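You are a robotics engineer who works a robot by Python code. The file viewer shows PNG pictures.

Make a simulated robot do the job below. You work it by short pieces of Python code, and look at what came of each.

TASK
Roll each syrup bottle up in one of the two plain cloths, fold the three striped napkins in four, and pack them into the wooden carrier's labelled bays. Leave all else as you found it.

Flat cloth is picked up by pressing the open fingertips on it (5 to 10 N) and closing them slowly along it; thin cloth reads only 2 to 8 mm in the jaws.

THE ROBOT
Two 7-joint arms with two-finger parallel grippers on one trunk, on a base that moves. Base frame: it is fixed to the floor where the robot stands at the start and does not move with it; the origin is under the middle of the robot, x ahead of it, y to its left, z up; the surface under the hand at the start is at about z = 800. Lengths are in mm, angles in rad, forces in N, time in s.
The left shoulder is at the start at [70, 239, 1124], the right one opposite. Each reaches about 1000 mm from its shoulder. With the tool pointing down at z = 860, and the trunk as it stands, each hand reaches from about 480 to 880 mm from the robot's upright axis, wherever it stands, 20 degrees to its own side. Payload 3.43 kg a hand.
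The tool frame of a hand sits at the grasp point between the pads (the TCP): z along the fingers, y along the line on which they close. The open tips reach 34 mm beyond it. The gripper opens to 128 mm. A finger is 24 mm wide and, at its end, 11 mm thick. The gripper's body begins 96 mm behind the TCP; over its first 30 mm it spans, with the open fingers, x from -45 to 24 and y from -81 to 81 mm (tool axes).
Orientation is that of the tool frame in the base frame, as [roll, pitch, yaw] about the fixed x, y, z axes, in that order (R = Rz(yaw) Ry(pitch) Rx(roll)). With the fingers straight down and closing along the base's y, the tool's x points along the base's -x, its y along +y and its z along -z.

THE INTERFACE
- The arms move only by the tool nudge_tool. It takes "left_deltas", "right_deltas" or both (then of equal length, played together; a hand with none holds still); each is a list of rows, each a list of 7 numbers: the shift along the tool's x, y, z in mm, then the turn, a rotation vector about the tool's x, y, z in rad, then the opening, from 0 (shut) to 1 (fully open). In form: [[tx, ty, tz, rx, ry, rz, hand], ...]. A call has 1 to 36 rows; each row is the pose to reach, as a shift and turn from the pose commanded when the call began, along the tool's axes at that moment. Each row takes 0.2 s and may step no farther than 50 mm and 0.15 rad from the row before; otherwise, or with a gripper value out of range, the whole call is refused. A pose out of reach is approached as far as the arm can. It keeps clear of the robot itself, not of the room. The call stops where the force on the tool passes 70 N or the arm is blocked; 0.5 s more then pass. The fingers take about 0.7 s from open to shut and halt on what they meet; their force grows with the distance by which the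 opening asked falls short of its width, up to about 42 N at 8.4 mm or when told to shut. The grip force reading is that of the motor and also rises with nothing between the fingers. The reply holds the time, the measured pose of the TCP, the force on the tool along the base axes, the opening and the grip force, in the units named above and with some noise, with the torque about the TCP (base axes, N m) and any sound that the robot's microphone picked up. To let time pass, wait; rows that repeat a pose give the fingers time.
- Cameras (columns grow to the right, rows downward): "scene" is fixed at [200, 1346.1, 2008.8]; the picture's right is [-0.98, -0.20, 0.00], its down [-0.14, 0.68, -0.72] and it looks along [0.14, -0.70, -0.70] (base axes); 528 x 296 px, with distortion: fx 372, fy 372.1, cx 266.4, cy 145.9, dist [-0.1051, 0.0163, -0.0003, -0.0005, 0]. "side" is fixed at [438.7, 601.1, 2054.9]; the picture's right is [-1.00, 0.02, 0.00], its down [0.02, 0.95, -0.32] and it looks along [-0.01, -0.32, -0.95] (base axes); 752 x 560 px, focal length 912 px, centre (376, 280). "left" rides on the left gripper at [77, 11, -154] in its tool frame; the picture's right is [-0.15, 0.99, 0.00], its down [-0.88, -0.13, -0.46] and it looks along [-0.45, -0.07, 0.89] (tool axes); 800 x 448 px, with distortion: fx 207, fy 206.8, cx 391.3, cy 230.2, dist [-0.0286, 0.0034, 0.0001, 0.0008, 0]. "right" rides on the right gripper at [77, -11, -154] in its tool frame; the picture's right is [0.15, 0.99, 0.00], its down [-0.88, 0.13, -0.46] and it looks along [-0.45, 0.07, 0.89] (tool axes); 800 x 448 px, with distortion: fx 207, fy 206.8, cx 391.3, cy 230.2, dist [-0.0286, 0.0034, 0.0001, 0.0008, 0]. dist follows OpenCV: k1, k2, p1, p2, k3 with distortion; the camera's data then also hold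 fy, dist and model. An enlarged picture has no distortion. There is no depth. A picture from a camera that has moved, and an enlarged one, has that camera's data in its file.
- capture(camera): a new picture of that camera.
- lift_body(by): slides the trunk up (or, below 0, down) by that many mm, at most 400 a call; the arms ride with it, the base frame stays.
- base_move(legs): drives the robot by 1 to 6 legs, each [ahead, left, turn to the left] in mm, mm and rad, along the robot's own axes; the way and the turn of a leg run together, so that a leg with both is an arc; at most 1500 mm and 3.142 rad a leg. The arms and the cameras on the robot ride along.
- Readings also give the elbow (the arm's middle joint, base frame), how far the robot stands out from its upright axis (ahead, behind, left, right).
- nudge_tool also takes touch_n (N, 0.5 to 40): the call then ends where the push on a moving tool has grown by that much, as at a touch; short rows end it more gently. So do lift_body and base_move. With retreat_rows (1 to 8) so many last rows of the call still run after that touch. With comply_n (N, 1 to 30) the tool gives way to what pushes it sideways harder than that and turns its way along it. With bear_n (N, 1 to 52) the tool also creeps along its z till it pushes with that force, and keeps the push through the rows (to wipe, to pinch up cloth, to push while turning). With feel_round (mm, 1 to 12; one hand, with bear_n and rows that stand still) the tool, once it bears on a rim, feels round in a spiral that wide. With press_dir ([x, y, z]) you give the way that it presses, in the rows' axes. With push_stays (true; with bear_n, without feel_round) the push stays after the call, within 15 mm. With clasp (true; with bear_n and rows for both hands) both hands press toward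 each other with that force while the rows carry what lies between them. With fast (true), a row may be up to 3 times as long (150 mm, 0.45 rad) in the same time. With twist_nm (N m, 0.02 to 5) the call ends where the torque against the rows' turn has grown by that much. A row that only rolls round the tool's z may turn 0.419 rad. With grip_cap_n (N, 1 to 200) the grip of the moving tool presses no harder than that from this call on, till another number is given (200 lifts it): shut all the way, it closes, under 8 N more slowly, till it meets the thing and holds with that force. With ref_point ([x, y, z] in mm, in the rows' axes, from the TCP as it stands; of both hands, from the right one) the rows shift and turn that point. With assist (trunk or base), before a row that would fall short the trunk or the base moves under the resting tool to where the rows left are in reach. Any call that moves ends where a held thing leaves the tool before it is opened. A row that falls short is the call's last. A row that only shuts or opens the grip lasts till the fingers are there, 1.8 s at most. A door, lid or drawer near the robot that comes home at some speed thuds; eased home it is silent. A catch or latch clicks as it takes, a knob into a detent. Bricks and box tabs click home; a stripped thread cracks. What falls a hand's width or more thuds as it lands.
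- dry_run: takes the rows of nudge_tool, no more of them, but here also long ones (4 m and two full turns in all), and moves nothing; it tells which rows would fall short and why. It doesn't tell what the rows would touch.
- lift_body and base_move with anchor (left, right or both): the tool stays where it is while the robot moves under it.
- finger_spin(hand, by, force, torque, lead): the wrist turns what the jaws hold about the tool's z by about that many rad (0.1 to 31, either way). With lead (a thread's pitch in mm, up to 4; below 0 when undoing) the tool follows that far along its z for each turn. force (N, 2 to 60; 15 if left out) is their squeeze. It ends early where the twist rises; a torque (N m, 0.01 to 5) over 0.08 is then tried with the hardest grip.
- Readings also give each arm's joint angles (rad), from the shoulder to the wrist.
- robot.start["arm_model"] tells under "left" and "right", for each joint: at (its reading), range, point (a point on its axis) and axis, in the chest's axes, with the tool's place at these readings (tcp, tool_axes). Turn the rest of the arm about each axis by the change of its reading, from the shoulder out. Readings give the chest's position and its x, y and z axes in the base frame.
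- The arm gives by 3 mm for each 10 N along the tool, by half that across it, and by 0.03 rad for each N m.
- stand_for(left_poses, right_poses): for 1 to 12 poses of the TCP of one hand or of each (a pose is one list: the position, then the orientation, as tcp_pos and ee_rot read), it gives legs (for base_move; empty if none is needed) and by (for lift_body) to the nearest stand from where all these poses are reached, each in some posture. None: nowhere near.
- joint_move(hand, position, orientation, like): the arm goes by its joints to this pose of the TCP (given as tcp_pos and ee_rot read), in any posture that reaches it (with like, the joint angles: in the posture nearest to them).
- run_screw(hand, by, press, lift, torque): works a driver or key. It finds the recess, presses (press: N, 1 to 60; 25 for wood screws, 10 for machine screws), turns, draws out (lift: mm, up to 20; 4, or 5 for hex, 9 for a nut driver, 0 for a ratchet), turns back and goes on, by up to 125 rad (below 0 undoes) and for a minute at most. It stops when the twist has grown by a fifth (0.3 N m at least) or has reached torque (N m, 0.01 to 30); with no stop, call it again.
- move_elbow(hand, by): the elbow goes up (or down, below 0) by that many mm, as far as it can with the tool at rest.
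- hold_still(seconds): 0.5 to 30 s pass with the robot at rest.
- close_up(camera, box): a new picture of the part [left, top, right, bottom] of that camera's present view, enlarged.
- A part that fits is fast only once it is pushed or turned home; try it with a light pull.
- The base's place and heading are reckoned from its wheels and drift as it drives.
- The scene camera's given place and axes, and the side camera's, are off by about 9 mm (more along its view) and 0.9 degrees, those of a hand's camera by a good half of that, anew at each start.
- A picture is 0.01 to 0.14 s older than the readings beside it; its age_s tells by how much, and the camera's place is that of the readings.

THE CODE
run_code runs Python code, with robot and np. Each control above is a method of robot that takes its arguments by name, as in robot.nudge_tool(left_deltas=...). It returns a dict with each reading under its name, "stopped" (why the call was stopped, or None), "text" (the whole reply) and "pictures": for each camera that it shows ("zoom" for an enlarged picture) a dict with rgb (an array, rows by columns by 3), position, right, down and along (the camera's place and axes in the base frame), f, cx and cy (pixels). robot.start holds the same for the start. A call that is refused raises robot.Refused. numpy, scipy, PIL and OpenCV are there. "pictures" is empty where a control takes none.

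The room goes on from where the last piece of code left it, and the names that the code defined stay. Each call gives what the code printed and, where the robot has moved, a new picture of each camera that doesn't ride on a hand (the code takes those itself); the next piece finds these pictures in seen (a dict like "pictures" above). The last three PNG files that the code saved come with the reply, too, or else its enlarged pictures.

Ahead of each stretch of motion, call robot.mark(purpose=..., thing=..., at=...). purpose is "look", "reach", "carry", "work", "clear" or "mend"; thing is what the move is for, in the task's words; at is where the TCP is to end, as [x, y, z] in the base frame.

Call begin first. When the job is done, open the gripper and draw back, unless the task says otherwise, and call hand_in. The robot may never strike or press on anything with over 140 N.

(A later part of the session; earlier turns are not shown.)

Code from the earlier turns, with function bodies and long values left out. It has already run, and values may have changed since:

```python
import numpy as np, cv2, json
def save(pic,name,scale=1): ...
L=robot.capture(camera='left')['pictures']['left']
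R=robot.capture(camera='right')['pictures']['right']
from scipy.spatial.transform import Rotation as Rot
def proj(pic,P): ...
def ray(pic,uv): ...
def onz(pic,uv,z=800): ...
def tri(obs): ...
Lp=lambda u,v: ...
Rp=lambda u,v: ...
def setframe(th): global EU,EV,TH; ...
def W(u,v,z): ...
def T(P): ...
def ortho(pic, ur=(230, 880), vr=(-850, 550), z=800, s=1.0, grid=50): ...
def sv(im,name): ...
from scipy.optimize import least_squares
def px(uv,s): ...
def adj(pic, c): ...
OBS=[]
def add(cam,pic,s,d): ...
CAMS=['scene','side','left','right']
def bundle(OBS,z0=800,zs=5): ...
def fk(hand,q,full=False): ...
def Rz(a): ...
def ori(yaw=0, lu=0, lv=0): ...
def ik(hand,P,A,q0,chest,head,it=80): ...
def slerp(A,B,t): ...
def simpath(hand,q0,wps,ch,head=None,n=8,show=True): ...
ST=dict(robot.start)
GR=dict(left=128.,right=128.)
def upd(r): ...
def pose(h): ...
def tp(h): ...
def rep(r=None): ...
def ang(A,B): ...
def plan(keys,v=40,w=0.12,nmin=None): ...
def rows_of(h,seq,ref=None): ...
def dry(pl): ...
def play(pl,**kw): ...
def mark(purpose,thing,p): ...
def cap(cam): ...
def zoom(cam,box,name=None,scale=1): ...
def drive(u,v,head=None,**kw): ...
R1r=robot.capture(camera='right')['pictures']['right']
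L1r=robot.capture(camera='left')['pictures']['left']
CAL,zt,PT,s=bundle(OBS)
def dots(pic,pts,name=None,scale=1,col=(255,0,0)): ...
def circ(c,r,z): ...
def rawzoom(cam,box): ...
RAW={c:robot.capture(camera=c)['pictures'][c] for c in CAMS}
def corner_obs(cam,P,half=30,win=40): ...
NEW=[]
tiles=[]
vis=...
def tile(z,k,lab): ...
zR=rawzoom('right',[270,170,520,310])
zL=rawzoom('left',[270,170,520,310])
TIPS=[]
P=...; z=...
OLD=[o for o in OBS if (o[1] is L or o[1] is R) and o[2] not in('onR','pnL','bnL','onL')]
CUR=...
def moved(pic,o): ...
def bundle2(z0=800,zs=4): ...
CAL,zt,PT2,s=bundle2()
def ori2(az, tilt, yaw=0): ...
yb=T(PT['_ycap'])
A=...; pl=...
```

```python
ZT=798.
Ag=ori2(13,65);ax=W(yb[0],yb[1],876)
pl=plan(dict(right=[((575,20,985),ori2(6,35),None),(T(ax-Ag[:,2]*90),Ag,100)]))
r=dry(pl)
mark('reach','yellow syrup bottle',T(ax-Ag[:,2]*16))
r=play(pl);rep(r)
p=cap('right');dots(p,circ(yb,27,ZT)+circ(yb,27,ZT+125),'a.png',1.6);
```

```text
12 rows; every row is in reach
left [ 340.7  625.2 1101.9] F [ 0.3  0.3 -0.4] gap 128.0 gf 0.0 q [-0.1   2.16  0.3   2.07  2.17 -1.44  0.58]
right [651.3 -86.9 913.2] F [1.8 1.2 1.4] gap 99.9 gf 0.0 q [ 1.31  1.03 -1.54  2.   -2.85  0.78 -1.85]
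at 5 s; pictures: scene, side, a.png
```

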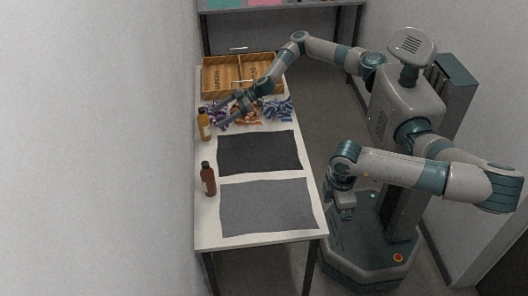

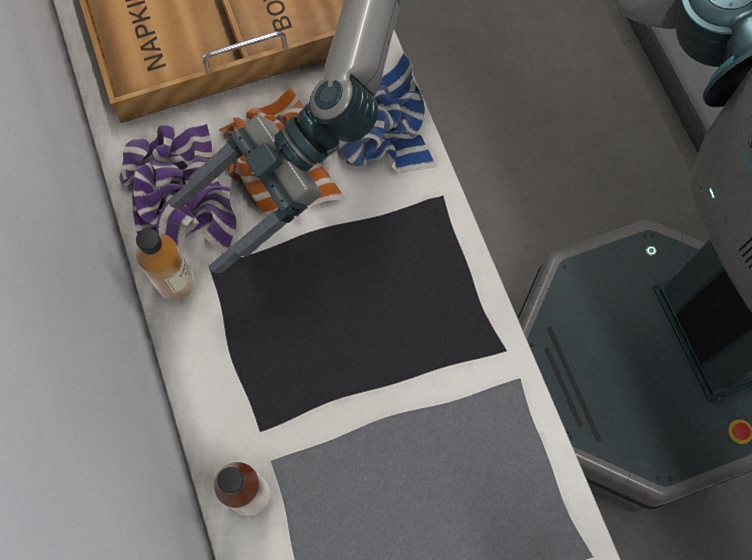

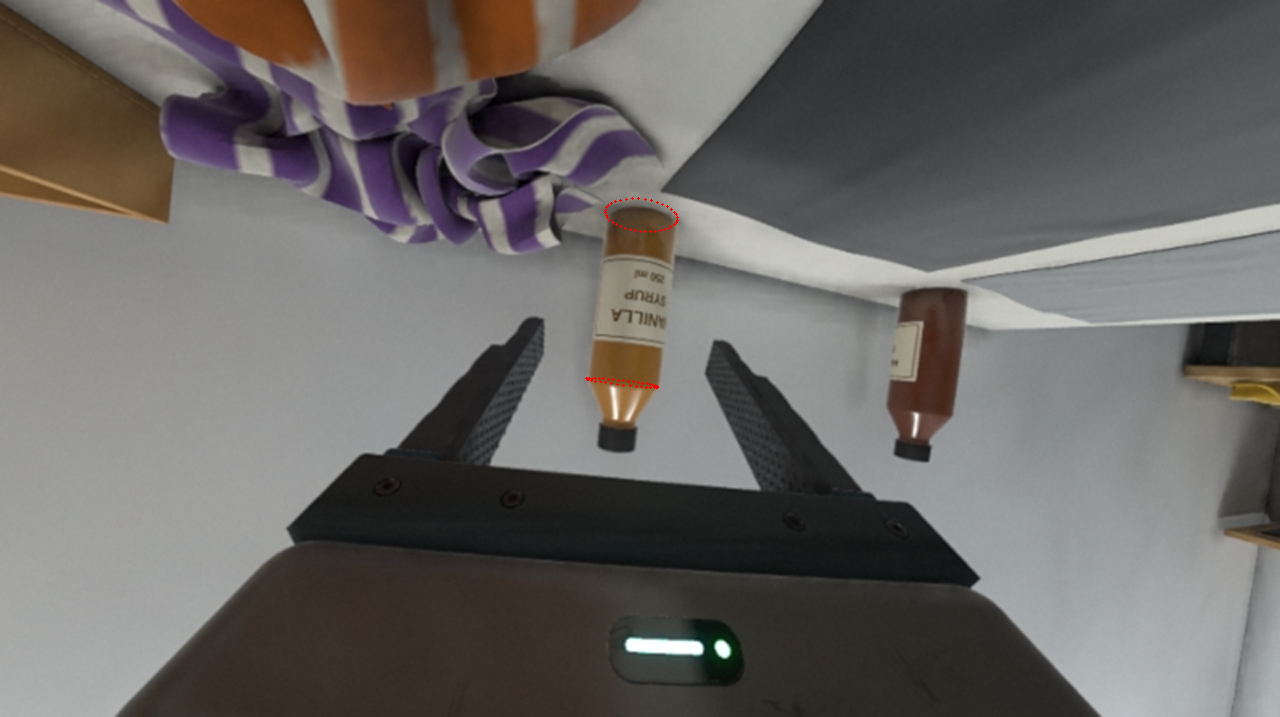

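```python
rep()
ax=W(yb[0],yb[1],877)
pl=plan(dict(right=[(T(ax-Ag[:,2]*16),Ag,80)]),v=22)
mark('reach','yellow syrup bottle',T(ax-Ag[:,2]*16))
last=pl['right'][-1]
pl['right']+= [(last[0],last[1],0.)]
r=play(pl,grip_cap_n=22);rep(r)
p=cap('right');dots(p,circ(yb,27,ZT)+circ(yb,27,ZT+125),'a.png',1.6);
print(r['text'])
```

```text
left [ 340.7  625.2 1101.9] F [ 0.3  0.3 -0.4] gap 128.0 gf 0.0 q [-0.1   2.16  0.3   2.07  2.17 -1.44  0.58]
right [651.3 -86.9 913.2] F [1.8 1.2 1.4] gap 99.9 gf 0.0 q [ 1.31  1.03 -1.54  2.   -2.85  0.78 -1.85]
left [ 340.7  625.3 1101.9] F [ 0.   0.  -0.2] gap 128.0 gf 0.0 q [-0.1   2.16  0.3   2.07  2.17 -1.44  0.58]
right [716.7 -70.1 884.1] F [-0.3  2.2  1.1] gap 54.5 gf 21.2 q [ 1.28  0.89 -1.54  1.76 -2.85  0.68 -1.88]
time: 8.0
left_tcp_pos: [124.7, 701.1, 1101.9]
left_ee_rot: [-3.138, -0.004, -2.815]
left_wrist_force: [0.0, 0.0, -0.2]
left_wrist_torque: [0.0, 0.0, 0.0]
left_finger_gap: 128.0
left_gripper_force: 0.0
left_joint angles: [-0.103, 2.157, 0.3, 2.073, 2.168, -1.435, 0.583]
left_elbow: [-209.0, 760.0, 1365.0]
right_tcp_pos: [701.9, 160.9, 884.1]
right_ee_rot: [3.135, 1.135, -2.595]
right_wrist_force: [-1.0, 2.0, 1.1]
right_wrist_torque: [-0.19, 0.15, -0.16]
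right_finger_gap: 54.5
right_gripper_force: 21.2
right_joint angles: [1.285, 0.892, -1.539, 1.759, -2.848, 0.682, -1.878]
right_elbow: [371.0, -251.0, 1042.0]
right joints allow a turn about the tool's z of: [6.283, -1.047]
trunk travel left (down, up): [-604.0, 336.0]
robot x, y, heading: [-138.8, 157.1, 0.327]
stands out: [840.0, 300.0, 680.0, 630.0]
chest position: [-138.2, 161.0, 1125.3]
chest axes: [[0.9478, 0.3188, -0.0015], [-0.3188, 0.9478, -0.0002], [0.0014, 0.0007, 1.0]]
at 8 s; pictures: scene, side, a.png
```

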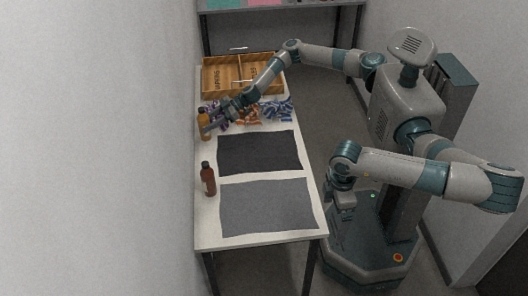

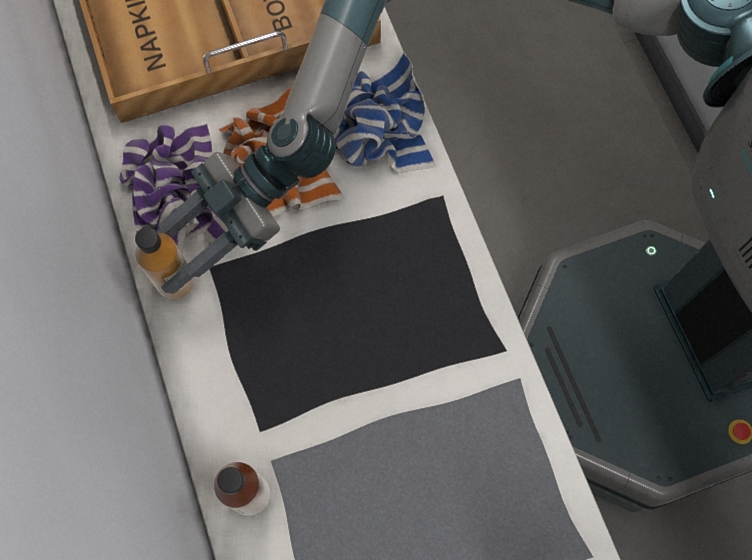

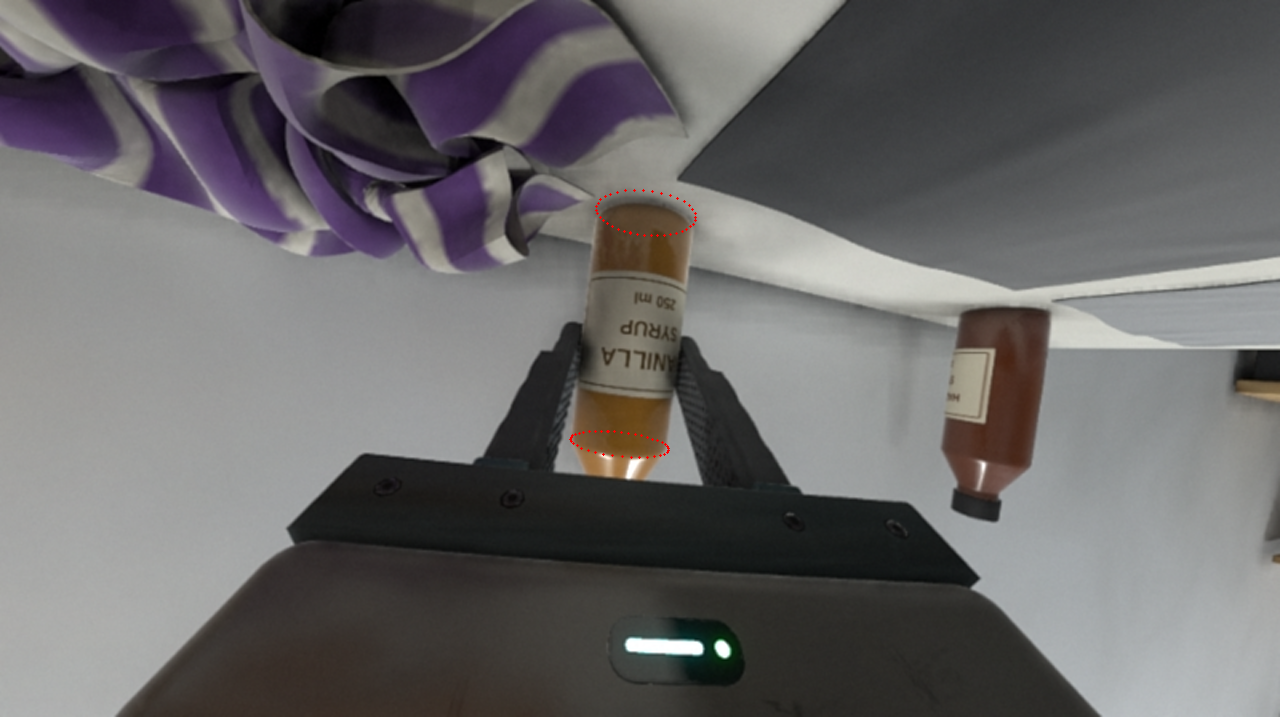

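```python
ZT=800.
CA=-1.7
Al=Rz(np.radians(CA))@ori(-90,0,-25)
def tcp_for(axp,A,d=16): return T(W(*axp)-A[:,2]*d)
pl=plan(dict(right=[((700,-62,925),Ag,None),((560,20,940),slerp(Ag,Al,.6),None),(tcp_for((462,72,875),Al),Al,None),(tcp_for((460,72,843),Al),Al,None)]),v=[25,40,35,18])
r=dry(pl)
if 'every row' in r['text']:
    mark('carry','yellow syrup bottle onto the black cloth',tcp_for((460,72,829),Al))
    r=play(pl);rep(r)
    p=cap('right');save(p,'a.png',1.6)
    P,A=pose('right');print('bottle up dir',T(A@Ag.T@np.array([0,0,1.])))
```

```text
26 rows; every row is in reach
left [ 340.9  625.3 1101.8] F [ 0.8  0.3 -0.2] gap 128.0 gf 0.0 q [-0.1   2.16  0.3   2.07  2.17 -1.44  0.58]
right [460.1  64.4 856.5] F [ 0.2  0.3 -4.5] gap 54.5 gf 21.3 q [ 1.17  0.78 -1.18  2.02 -1.63  1.38 -0.39]
bottle up dir [-0.03 -1.    0.  ]
at 14 s; pictures: scene, side, a.png
```

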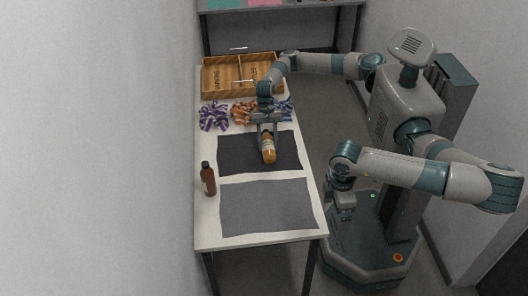

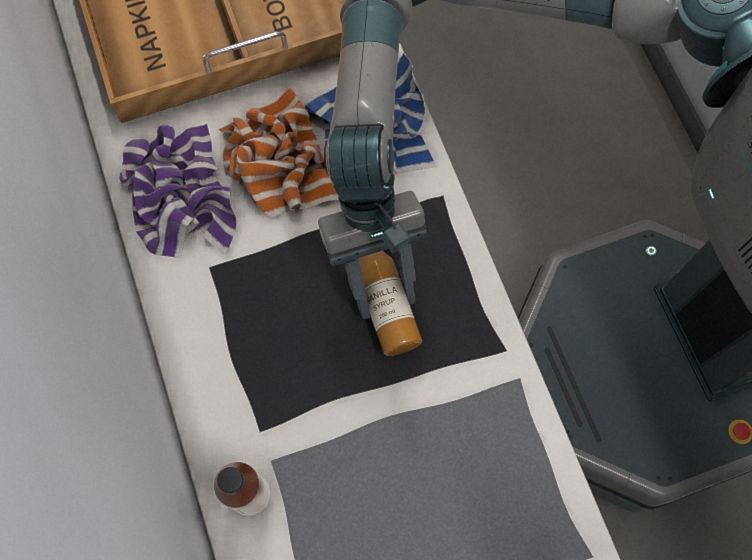

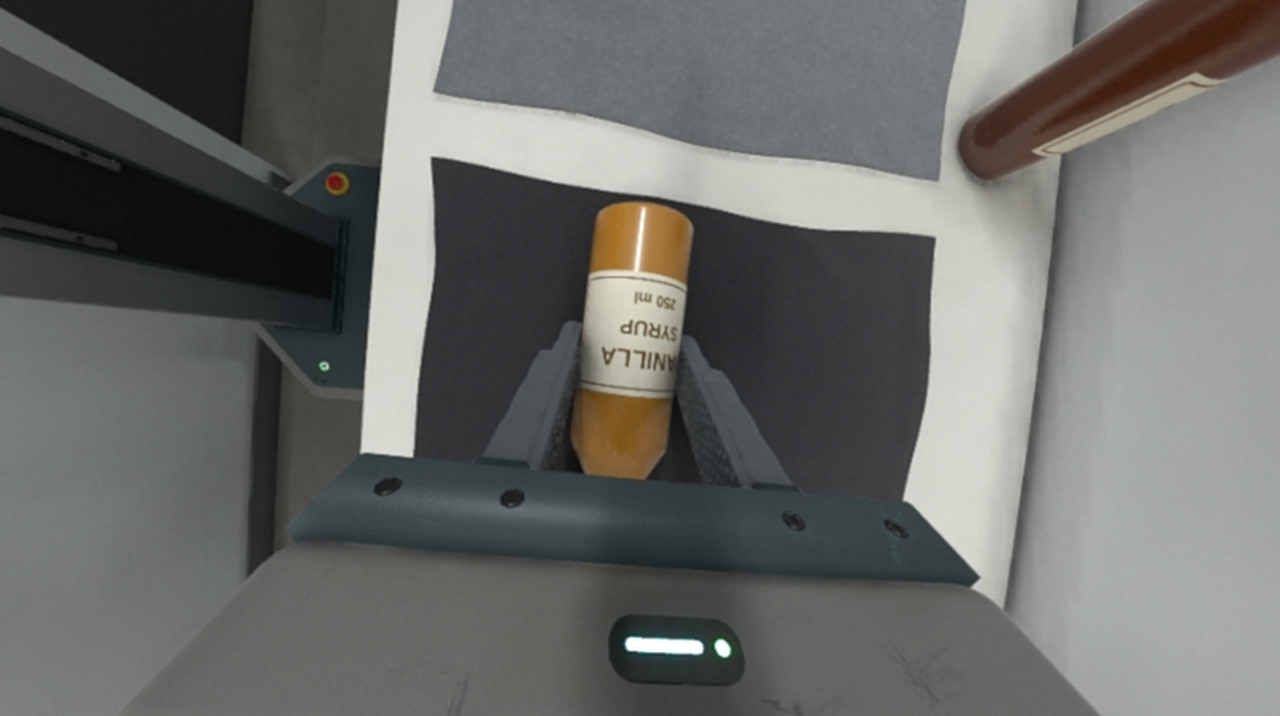

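```python
def line(h,d,n,g=None,A1=None):
    P,A=pose(h);dd=W(*d);g1=GR[h] if g is None else g
    return [(P+dd*k/n,A if A1 is None else slerp(A,A1,k/n),GR[h]+(g1-GR[h])*k/n) for k in range(1,n+1)]
r=play(dict(right=line('right',(0,0,-21),8)),touch_n=3.5);rep(r)
P,A=pose('right');print('axis',T(P+16*A[:,2]))
```

```text
STOPPED: stopped in row 7 (right hand): the force on the tool changed by as much as was asked; the commanded pose now lies on the row's line, as far along as the tool got
left [ 340.8  625.4 1101.6] F [ 1.4 -0.3  0.2] gap 128.0 gf 0.2 q [-0.1   2.16  0.3   2.07  2.17 -1.44  0.58]
right [459.7  64.4 844.1] F [ 0.3  1.  -3.1] gap 54.5 gf 20.3 q [ 1.14  0.79 -1.18  2.01 -1.64  1.36 -0.4 ]
axis [459.87  71.12 829.6 ]
at 16 s; pictures: scene, side
```

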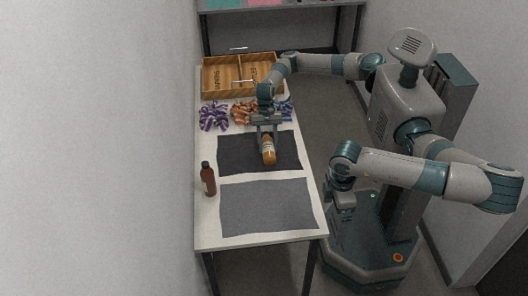

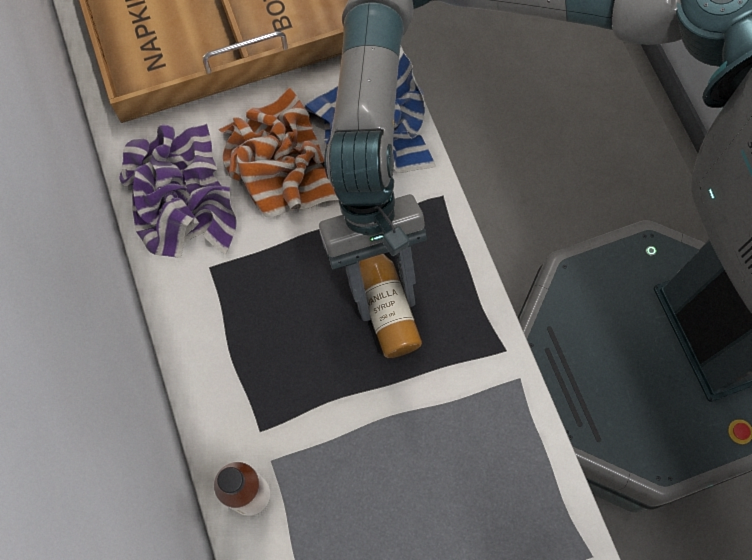

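```python
P,A=pose('right');P=P-[0,0,1.0]
Ap=Rz(np.radians(CA))@ori(-90)
mark('clear','yellow syrup bottle',(440,50,920))
r=play(dict(right=[(P,A,56.),(P,A,62.),(P,A,70.),(P,A,80.)]));rep(r)
t=tp('right')
mark('reach','near right corner of the black cloth',(345,-35,850))
pl=plan(dict(right=[((t[0],t[1]-15,915),A,80),((385,-5,912),slerp(A,Ap,.6),50),((345,-35,856),Ap,38)]),v=[28,35,25])
r=play(pl);rep(r)
p=cap('right');save(p,'a.png',1.6)
ch=np.array(ST['chest position']);hd=ST['robot x, y, heading'][2]
q0=np.array(ST['left_joint angles'])
tgt=W(345,175,960)
q1,e1,e2,el=ik('left',tgt,Ap,[1.57,.2,-1.73,2.07,1.49,-1.43,.31],ch,hd);print(q1,e1,e2)
for t_ in np.linspace(0,1,9):
    p_,a_,pts,_=fk('left',q0+(q1-q0)*t_,True);print(T(Rz(hd)@p_+ch).round(),T(Rz(hd)@a_[:,2]),T(Rz(hd)@pts[3]+ch).round())
sv(ortho(cap('side'),(280,800),(-200,300),ZT+27,s=2),'b.png')
```

```text
left [ 340.7  625.4 1101.8] F [ 1.1 -0.2  0.2] gap 128.0 gf 0.0 q [-0.1   2.16  0.3   2.07  2.17 -1.44  0.58]
right [459.5  64.5 843.3] F [-0.4  0.4  0. ] gap 80.4 gf 0.0 q [ 1.14  0.78 -1.18  2.01 -1.64  1.36 -0.4 ]
left [ 340.7  625.3 1101.8] F [ 0.5 -0.2  0. ] gap 128.0 gf 0.1 q [-0.1   2.16  0.3   2.07  2.17 -1.44  0.58]
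right [345.  -35.1 855.2] F [-0.3  0.1  0.5] gap 38.3 gf 0.0 q [ 1.26  0.91 -1.3   2.38 -1.69  1.72 -0.1 ]
[ 1.86  0.24 -1.67  2.09  1.8  -1.41  0.21] 1.9822104824475163e-13 3.887044757165972e-16
[ 338.  625. 1103.] [ 0. -0. -1.] [  41.  786. 1366.]
[ 322.  660. 1060.] [ 0.06 -0.2  -0.98] [  -4.  837. 1275.]
[ 330.  643. 1006.] [ 0.08 -0.39 -0.91] [  -0.  862. 1174.]
[356. 579. 965.] [ 0.05 -0.55 -0.83] [  50.  858. 1086.]
[384. 482. 950.] [-0.04 -0.63 -0.77] [ 136.  828. 1032.]
[395. 375. 956.] [-0.15 -0.61 -0.78] [ 235.  772. 1026.]
[383. 277. 968.] [-0.21 -0.49 -0.85] [ 324.  696. 1068.]
[359. 207. 970.] [-0.17 -0.27 -0.95] [ 381.  606. 1146.]
[345. 175. 960.] [-0.  0. -1.] [ 394.  507. 1242.]
at 19 s; pictures: scene, side, a.png, b.png
```

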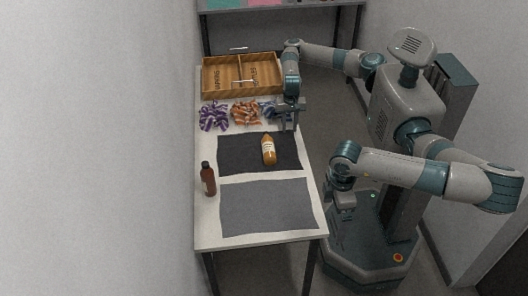

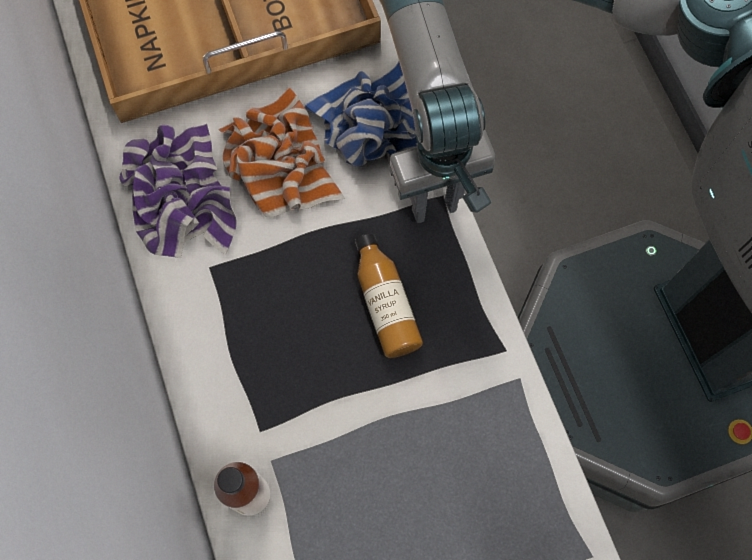

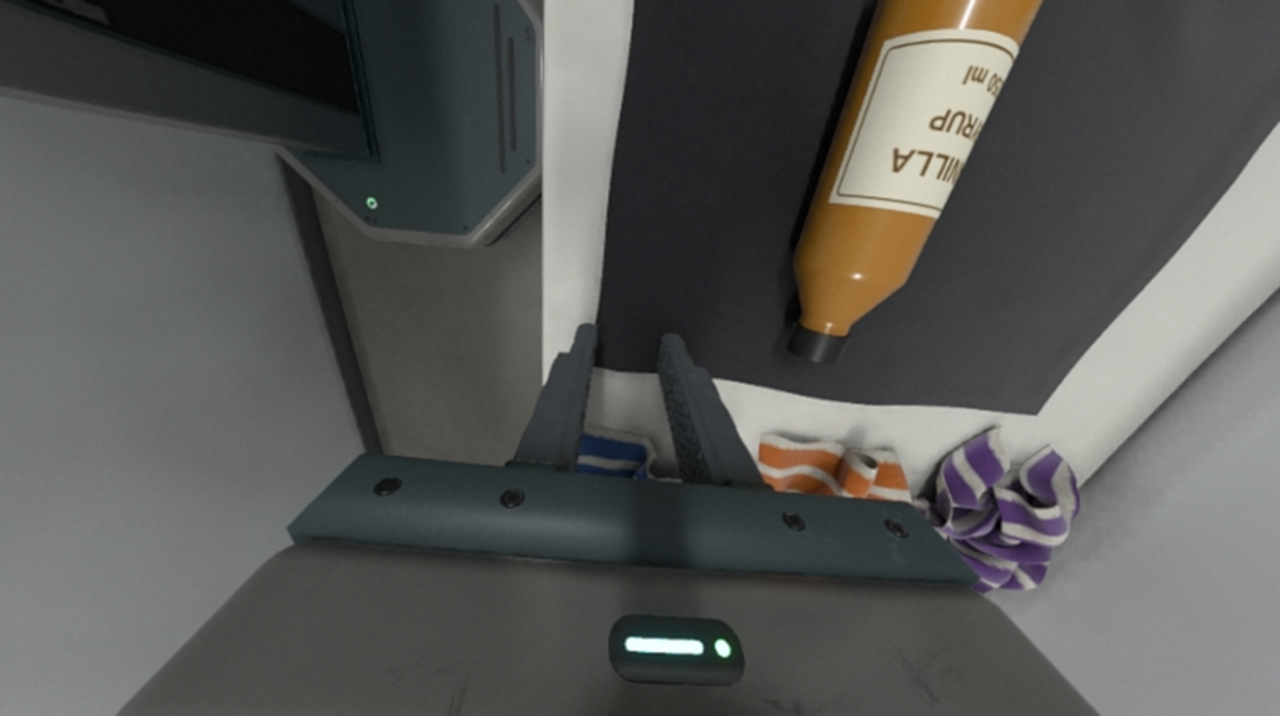

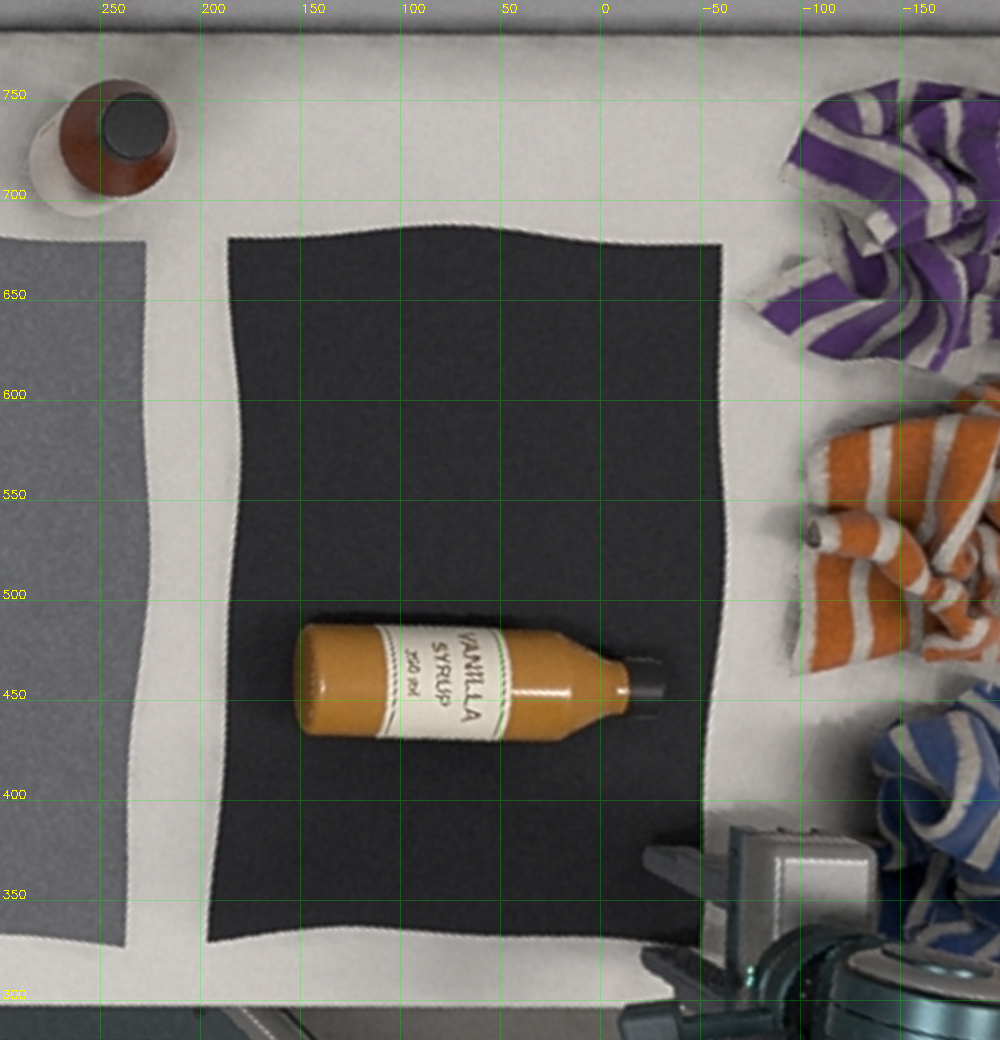

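```python
def eul(A): return [float(x) for x in Rot.from_matrix(A).as_euler('xyz')]
mark('reach','near left corner of the black cloth',(347,170,856))
tgt=W(347,185,950)
r=upd(robot.joint_move(hand='left',position=[float(x) for x in tgt],orientation=eul(Ap),like=[1.75,.25,-1.67,2.1,1.65,-1.42,.25]));rep(r)
pl=plan(dict(left=[((347,168,856),Ap,38)]),v=25);r=dry(pl)
if 'every row' in r['text']:
    r=play(pl);rep(r)
pL=cap('left');pR=cap('right')
sv(np.hstack([ortho(pL,(280,420),(110,250),ZT+1,s=4,grid=20),ortho(pR,(280,420),(-100,40),ZT+1,s=4,grid=20)]),'a.png')
```

```text
Traceback (most recent call last):
  File "code18", line 5, in <module>
    r=upd(robot.joint_move(hand='left',position=[float(x) for x in tgt],orientation=eul(Ap),like=[1.75,.25,-1.67,2.1,1.65,-1.42,.25]));rep(r)
          ~~~~~~~~~~~~~~~~^^^^^^^^^^^^^^^^^^^^^^^^^^^^^^^^^^^^^^^^^^^^^^^^^^^^^^^^^^^^^^^^^^^^^^^^^^^^^^^^^^^^^^^^^^^^^^^^^^^^^^^^^^^
Refused: it found no way there; nothing moved
at 19 s; pictures: scene, side
```

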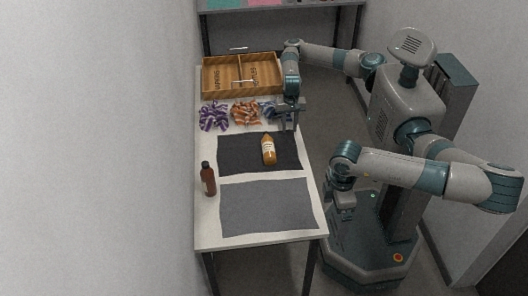

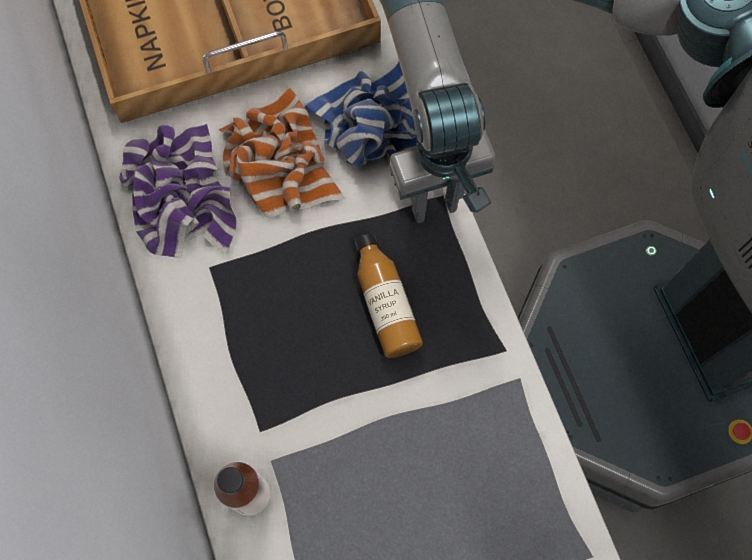

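```python
done=False
for (u,v,z) in [(347,260,960),(360,330,980),(380,400,1000)]:
    tgt=W(u,v,z)
    q1,e1,e2,el=ik('left',tgt,Ap,[1.57,.4,-1.73,2.07,1.49,-1.43,.31],ch,hd)
    try:
        r=upd(robot.joint_move(hand='left',position=[float(x) for x in tgt],orientation=eul(Ap),like=[float(x) for x in q1]));print((u,v,z));rep(r);done=True;break
    except robot.Refused as e: print((u,v,z),q1,e)
if done:
    pl=plan(dict(left=[((347,172,890),Ap,38),((347,168,856),Ap,38)]),v=[35,20]);r=dry(pl)
```

```text
(347, 260, 960) [ 1.87  0.45 -1.68  2.22  1.8  -1.43  0.13] it found no way there; nothing moved
(360, 330, 980)
left [359.8 329.8 979.7] F [0.4 0.3 0. ] gap 128.0 gf 0.1 q [ 1.87  0.64 -1.64  2.26  1.83 -1.5  -0.01]
right [345.  -34.9 855.7] F [-0.7  0.2  0.7] gap 38.3 gf 0.1 q [ 1.26  0.91 -1.3   2.38 -1.69  1.72 -0.1 ]
9 rows; every row is in reach
at 26 s; pictures: scene, side
```

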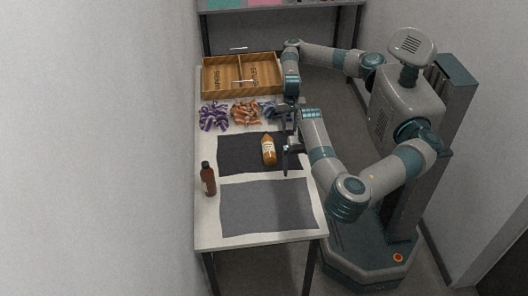

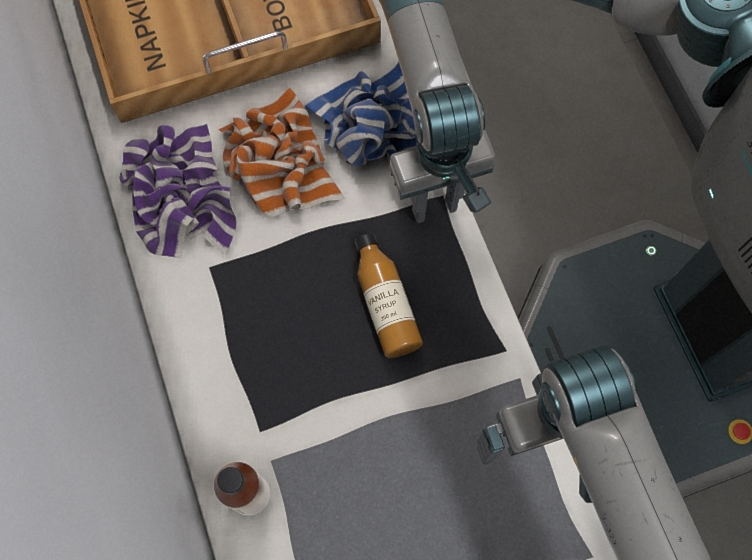

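```python
pl=plan(dict(left=[((349,190,900),Ap,42),((349,168,850),Ap,38)]),v=[40,22])
r=play(pl);rep(r)
pL=cap('left');pR=cap('right')
sv(np.hstack([ortho(pL,(280,420),(110,250),ZT+1,s=4,grid=20),ortho(pR,(280,420),(-100,40),ZT+1,s=4,grid=20)]),'a.png')
```

```text
left [349.8 167.7 849.8] F [0.8 0.1 0. ] gap 39.0 gf 0.0 q [ 1.67  0.2  -1.79  2.08  1.56 -1.35  0.27]
right [345.1 -35.2 855.6] F [-0.4  1.   0.9] gap 38.3 gf 0.1 q [ 1.26  0.91 -1.3   2.38 -1.69  1.73 -0.1 ]
at 28 s; pictures: scene, side, a.png
```

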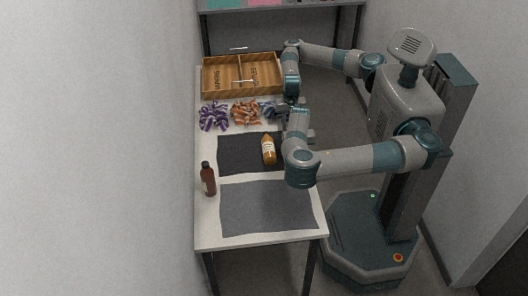

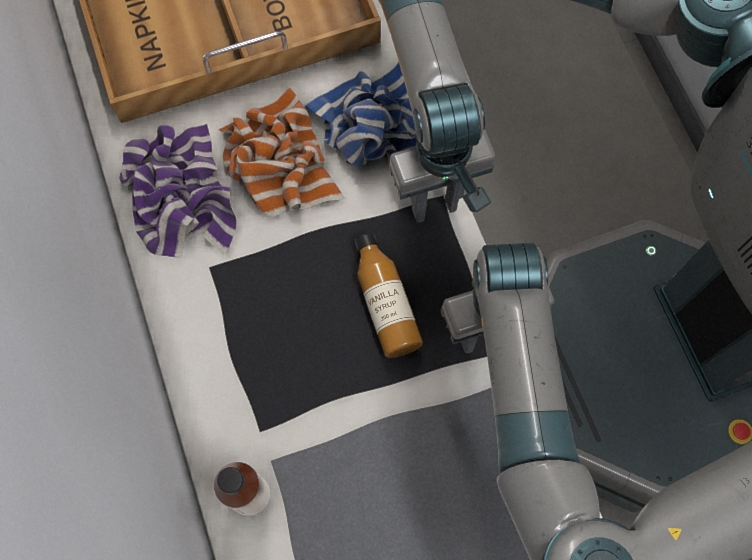

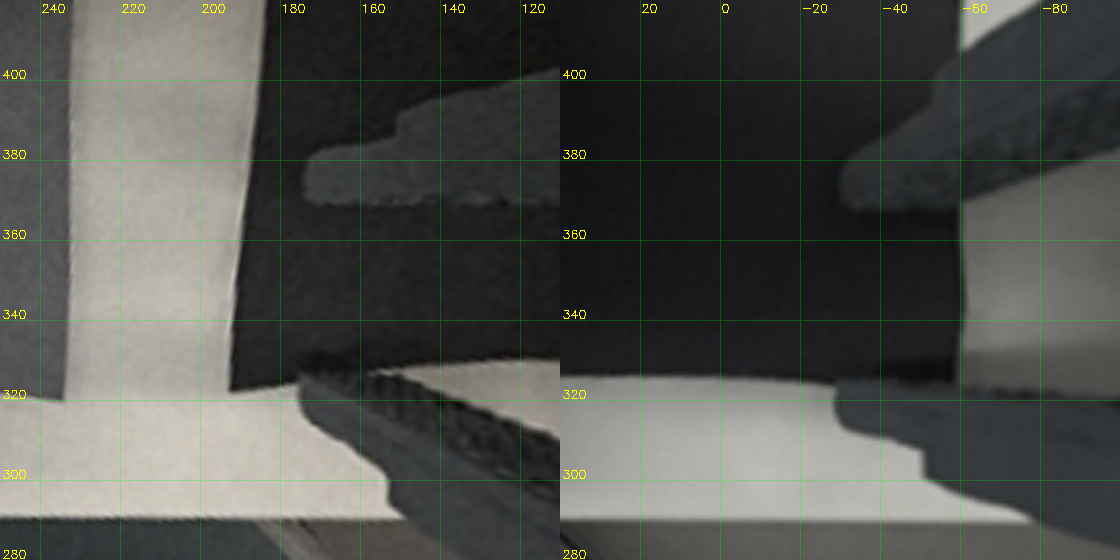

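```python
mark('reach','near corners of the black cloth',(353,168,835))
pl=plan(dict(left=[((354,168,840),Ap,38)],right=[((352,-35,840),Ap,38)]),v=10)
r=play(pl);rep(r)
def still(h,n,g=None):
    return [[0,0,0,0,0,0,(GR[h] if g is None else g)/128]]*n
r=upd(robot.nudge_tool(left_deltas=still('left',2),right_deltas=still('right',2),bear_n=7));rep(r);print(r['time'])
print(r['text'][:600])
```

```text
left [353.6 168.6 840. ] F [0.3 1.4 0.2] gap 39.0 gf 0.1 q [ 1.66  0.21 -1.8   2.07  1.54 -1.35  0.26]
right [351.7 -34.8 840.1] F [0.  0.4 0.6] gap 38.3 gf 0.1 q [ 1.23  0.9  -1.31  2.35 -1.73  1.71 -0.12]
left [353.4 168.1 835.9] F [0.8 0.1 0.2] gap 39.0 gf 0.0 q [ 1.65  0.2  -1.8   2.07  1.54 -1.34  0.26]
right [351.5 -34.3 836.2] F [-0.6  1.   0.5] gap 38.3 gf 0.1 q [ 1.23  0.9  -1.32  2.35 -1.74  1.71 -0.12]
30.6
time: 30.6
left_tcp_pos: [281.8, 271.6, 835.9]
left_ee_rot: [3.142, -0.002, 1.866]
left_wrist_force: [0.7, 0.3, 0.2]
left_mean force: [0.25, 0.79, 0.05]
left_wrist_torque: [-0.08, 0.15, 0.01]
left_finger_gap: 39.0
left_gripper_force: 0.0
left_joint angles: [1.653, 0.202, -1.805, 2.068, 1.536, -1.342, 0.26]
left_elbow: [236.0, 597.0, 1149.0]
right_tcp_pos: [344.2, 79.0, 836.2]
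right_ee_rot: [3.14, 0.0, 1.862]
right_wrist_force: [-0.9, 0.8, 0.5]
right_mean force: [-0.62, 0.49, 0.6]
right_wrist_torque: [-0.13, -0.15, 0.0]
right_finger_gap: 38.3
right_gripper_force: 0.1
right_joint angles: [1.227,
at 31 s; pictures: scene, side
```

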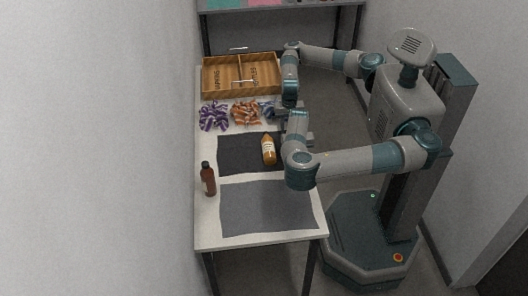

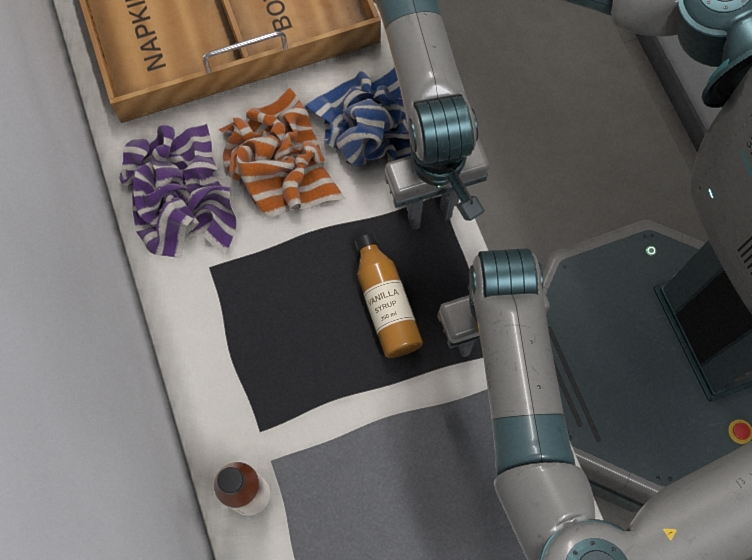

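```python
r=upd(robot.nudge_tool(left_deltas=still('left',5),right_deltas=still('right',5),bear_n=7));rep(r);print(r['time'],r['left_mean force'],r['right_mean force'])
```

```text
left [354.1 168.2 835.3] F [1.  1.2 8.4] gap 38.0 gf 0.0 q [ 1.65  0.2  -1.81  2.06  1.54 -1.34  0.26]
right [351.7 -34.2 835.5] F [0.3 0.9 6. ] gap 38.2 gf 0.0 q [ 1.22  0.9  -1.32  2.35 -1.74  1.7  -0.13]
31.9 [0.9, 1.17, 6.67] [-0.21, 0.8, 6.66]
at 32 s; pictures: scene, side
```

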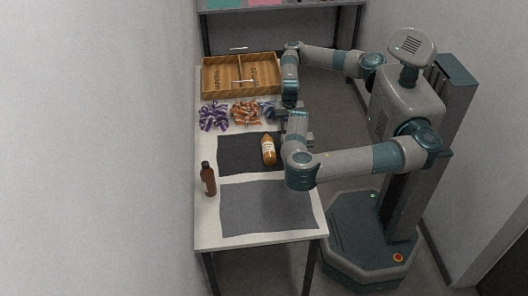

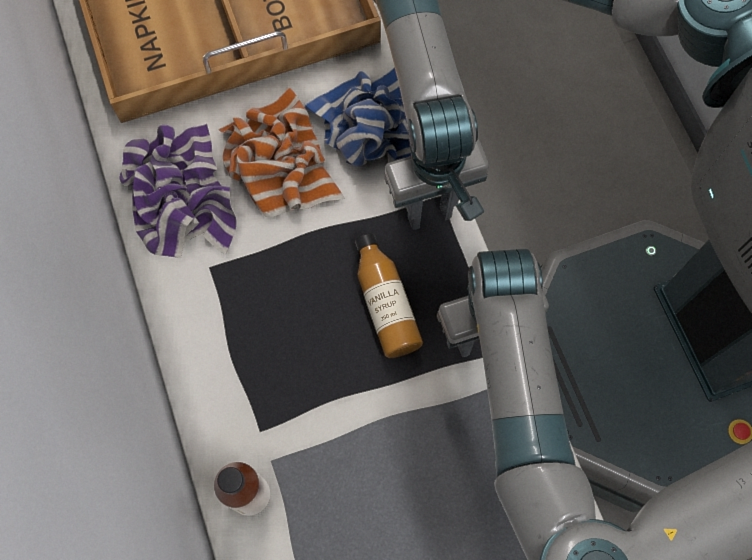

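```python
def pinch_rows(h,keep,g0=None,pre=0,step=5,frac=1.0):
    """keep: table-frame direction of the finger that stays put (or None)"""
    P,A=pose(h);g0=GR[h] if g0 is None else g0
    d=np.zeros(3)
    if keep is not None: d=np.array([0,np.sign(A[:,1]@W(*keep)),0.])
    n=max(int(round((g0-13)/step)),1);gs=list(np.linspace(g0,13,n+1)[1:])
    rows=[[0,0,0,0,0,0,g0/128]]*pre+[[*(d*frac*(g0-g)/2),0,0,0,g/128] for g in gs]
    rows+=[[*(d*frac*(g0-4)/2),0,0,0,0.]]*2
    return [[float(x) for x in r_] for r_ in rows]
mark('work','black cloth: pinch the near corners',(370,168,835))
r=upd(robot.nudge_tool(left_deltas=pinch_rows('left',(1,0,0)),right_deltas=pinch_rows('right',(1,0,0)),bear_n=7,grip_cap_n=200));GR.update(left=0,right=0);rep(r)
zl=zoom('left',[310,150,480,290]);zr=zoom('right',[310,150,480,290])
sv(np.hstack([zl['rgb'],zr['rgb']]).astype(np.uint8),'a.png')
```

```text
left [370.3 167.  835.2] F [-2.2 -0.1  7.1] gap 2.1 gf 42.2 q [ 1.65  0.21 -1.8   2.02  1.54 -1.34  0.2 ]
right [368.4 -34.7 835.5] F [-1.6  1.3  6.9] gap 2.1 gf 42.8 q [ 1.23  0.89 -1.31  2.3  -1.74  1.7  -0.17]
at 34 s; pictures: scene, side, a.png
```

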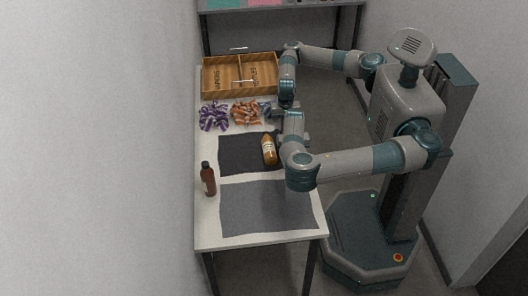

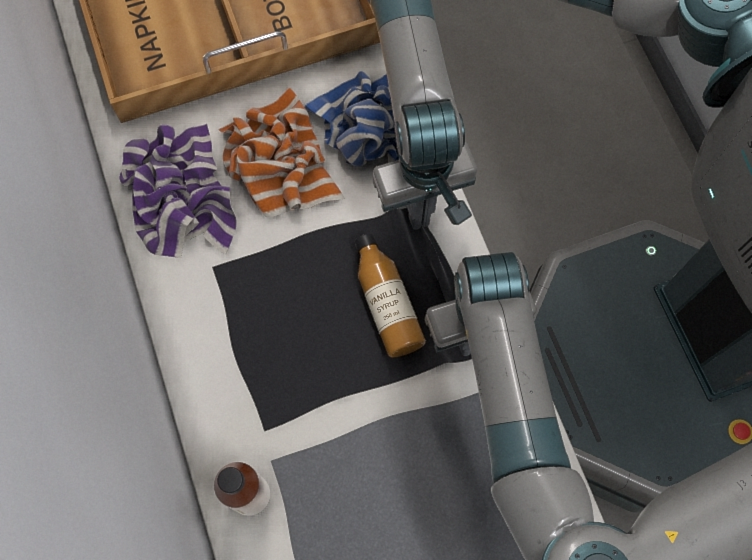

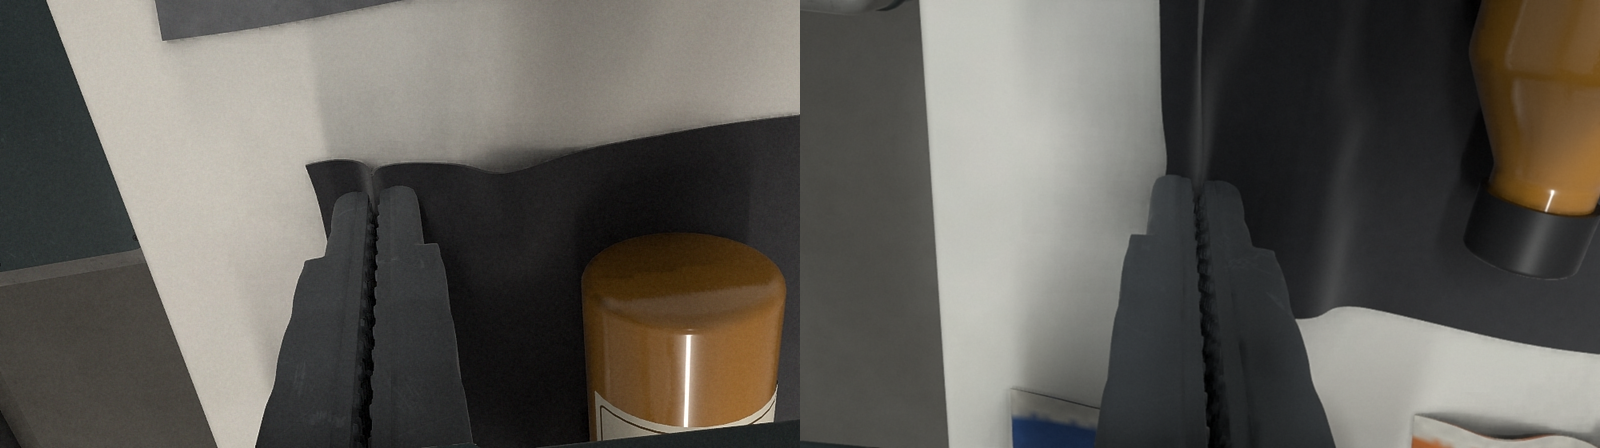

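```python
def tip2tcp(p,A): return T(W(*p)-34*A[:,2])
def Alean(lu,yaw=-90,ca=None): return Rz(np.radians(CA if ca is None else ca))@ori(yaw,lu)
path=[(386,832,0),(415,860,3),(446,866,12),(480,864,25),(510,847,35)]
keys={h:[(tip2tcp((u+du,v0-0.03*(u-370),z),Alean(l)),Alean(l),0) for u,z,l in path] for h,v0,du in(('left',168,1),('right',-35,-2))}
pl=plan(keys,v=[20,20,18,15,13]);r=dry(pl)
if 'every row' in r['text']:
    mark('work','black cloth: lay its edge over the bottle',keys['left'][-1][0])
    r=play(pl);rep(r)
    zl=zoom('left',[250,130,520,330]);zr=zoom('right',[250,60,560,320])
    sv(np.hstack([zl['rgb'],zr['rgb']]).astype(np.uint8),'a.png')
    zoom('scene',[215,120,315,185],'b.png',2);
```

```text
13 rows; every row is in reach
left [530.6 163.7 872.9] F [-0.5 -0.6  0.5] gap 2.1 gf 42.1 q [ 1.53 -0.04 -1.7   0.81  2.08 -1.87 -0.71]
right [527.9 -39.7 872.9] F [-0.9  1.2  0.9] gap 2.1 gf 41.9 q [ 1.6   0.5  -1.81  1.18 -1.08  1.84 -0.86]
at 37 s; pictures: scene, side, a.png, b.png
```

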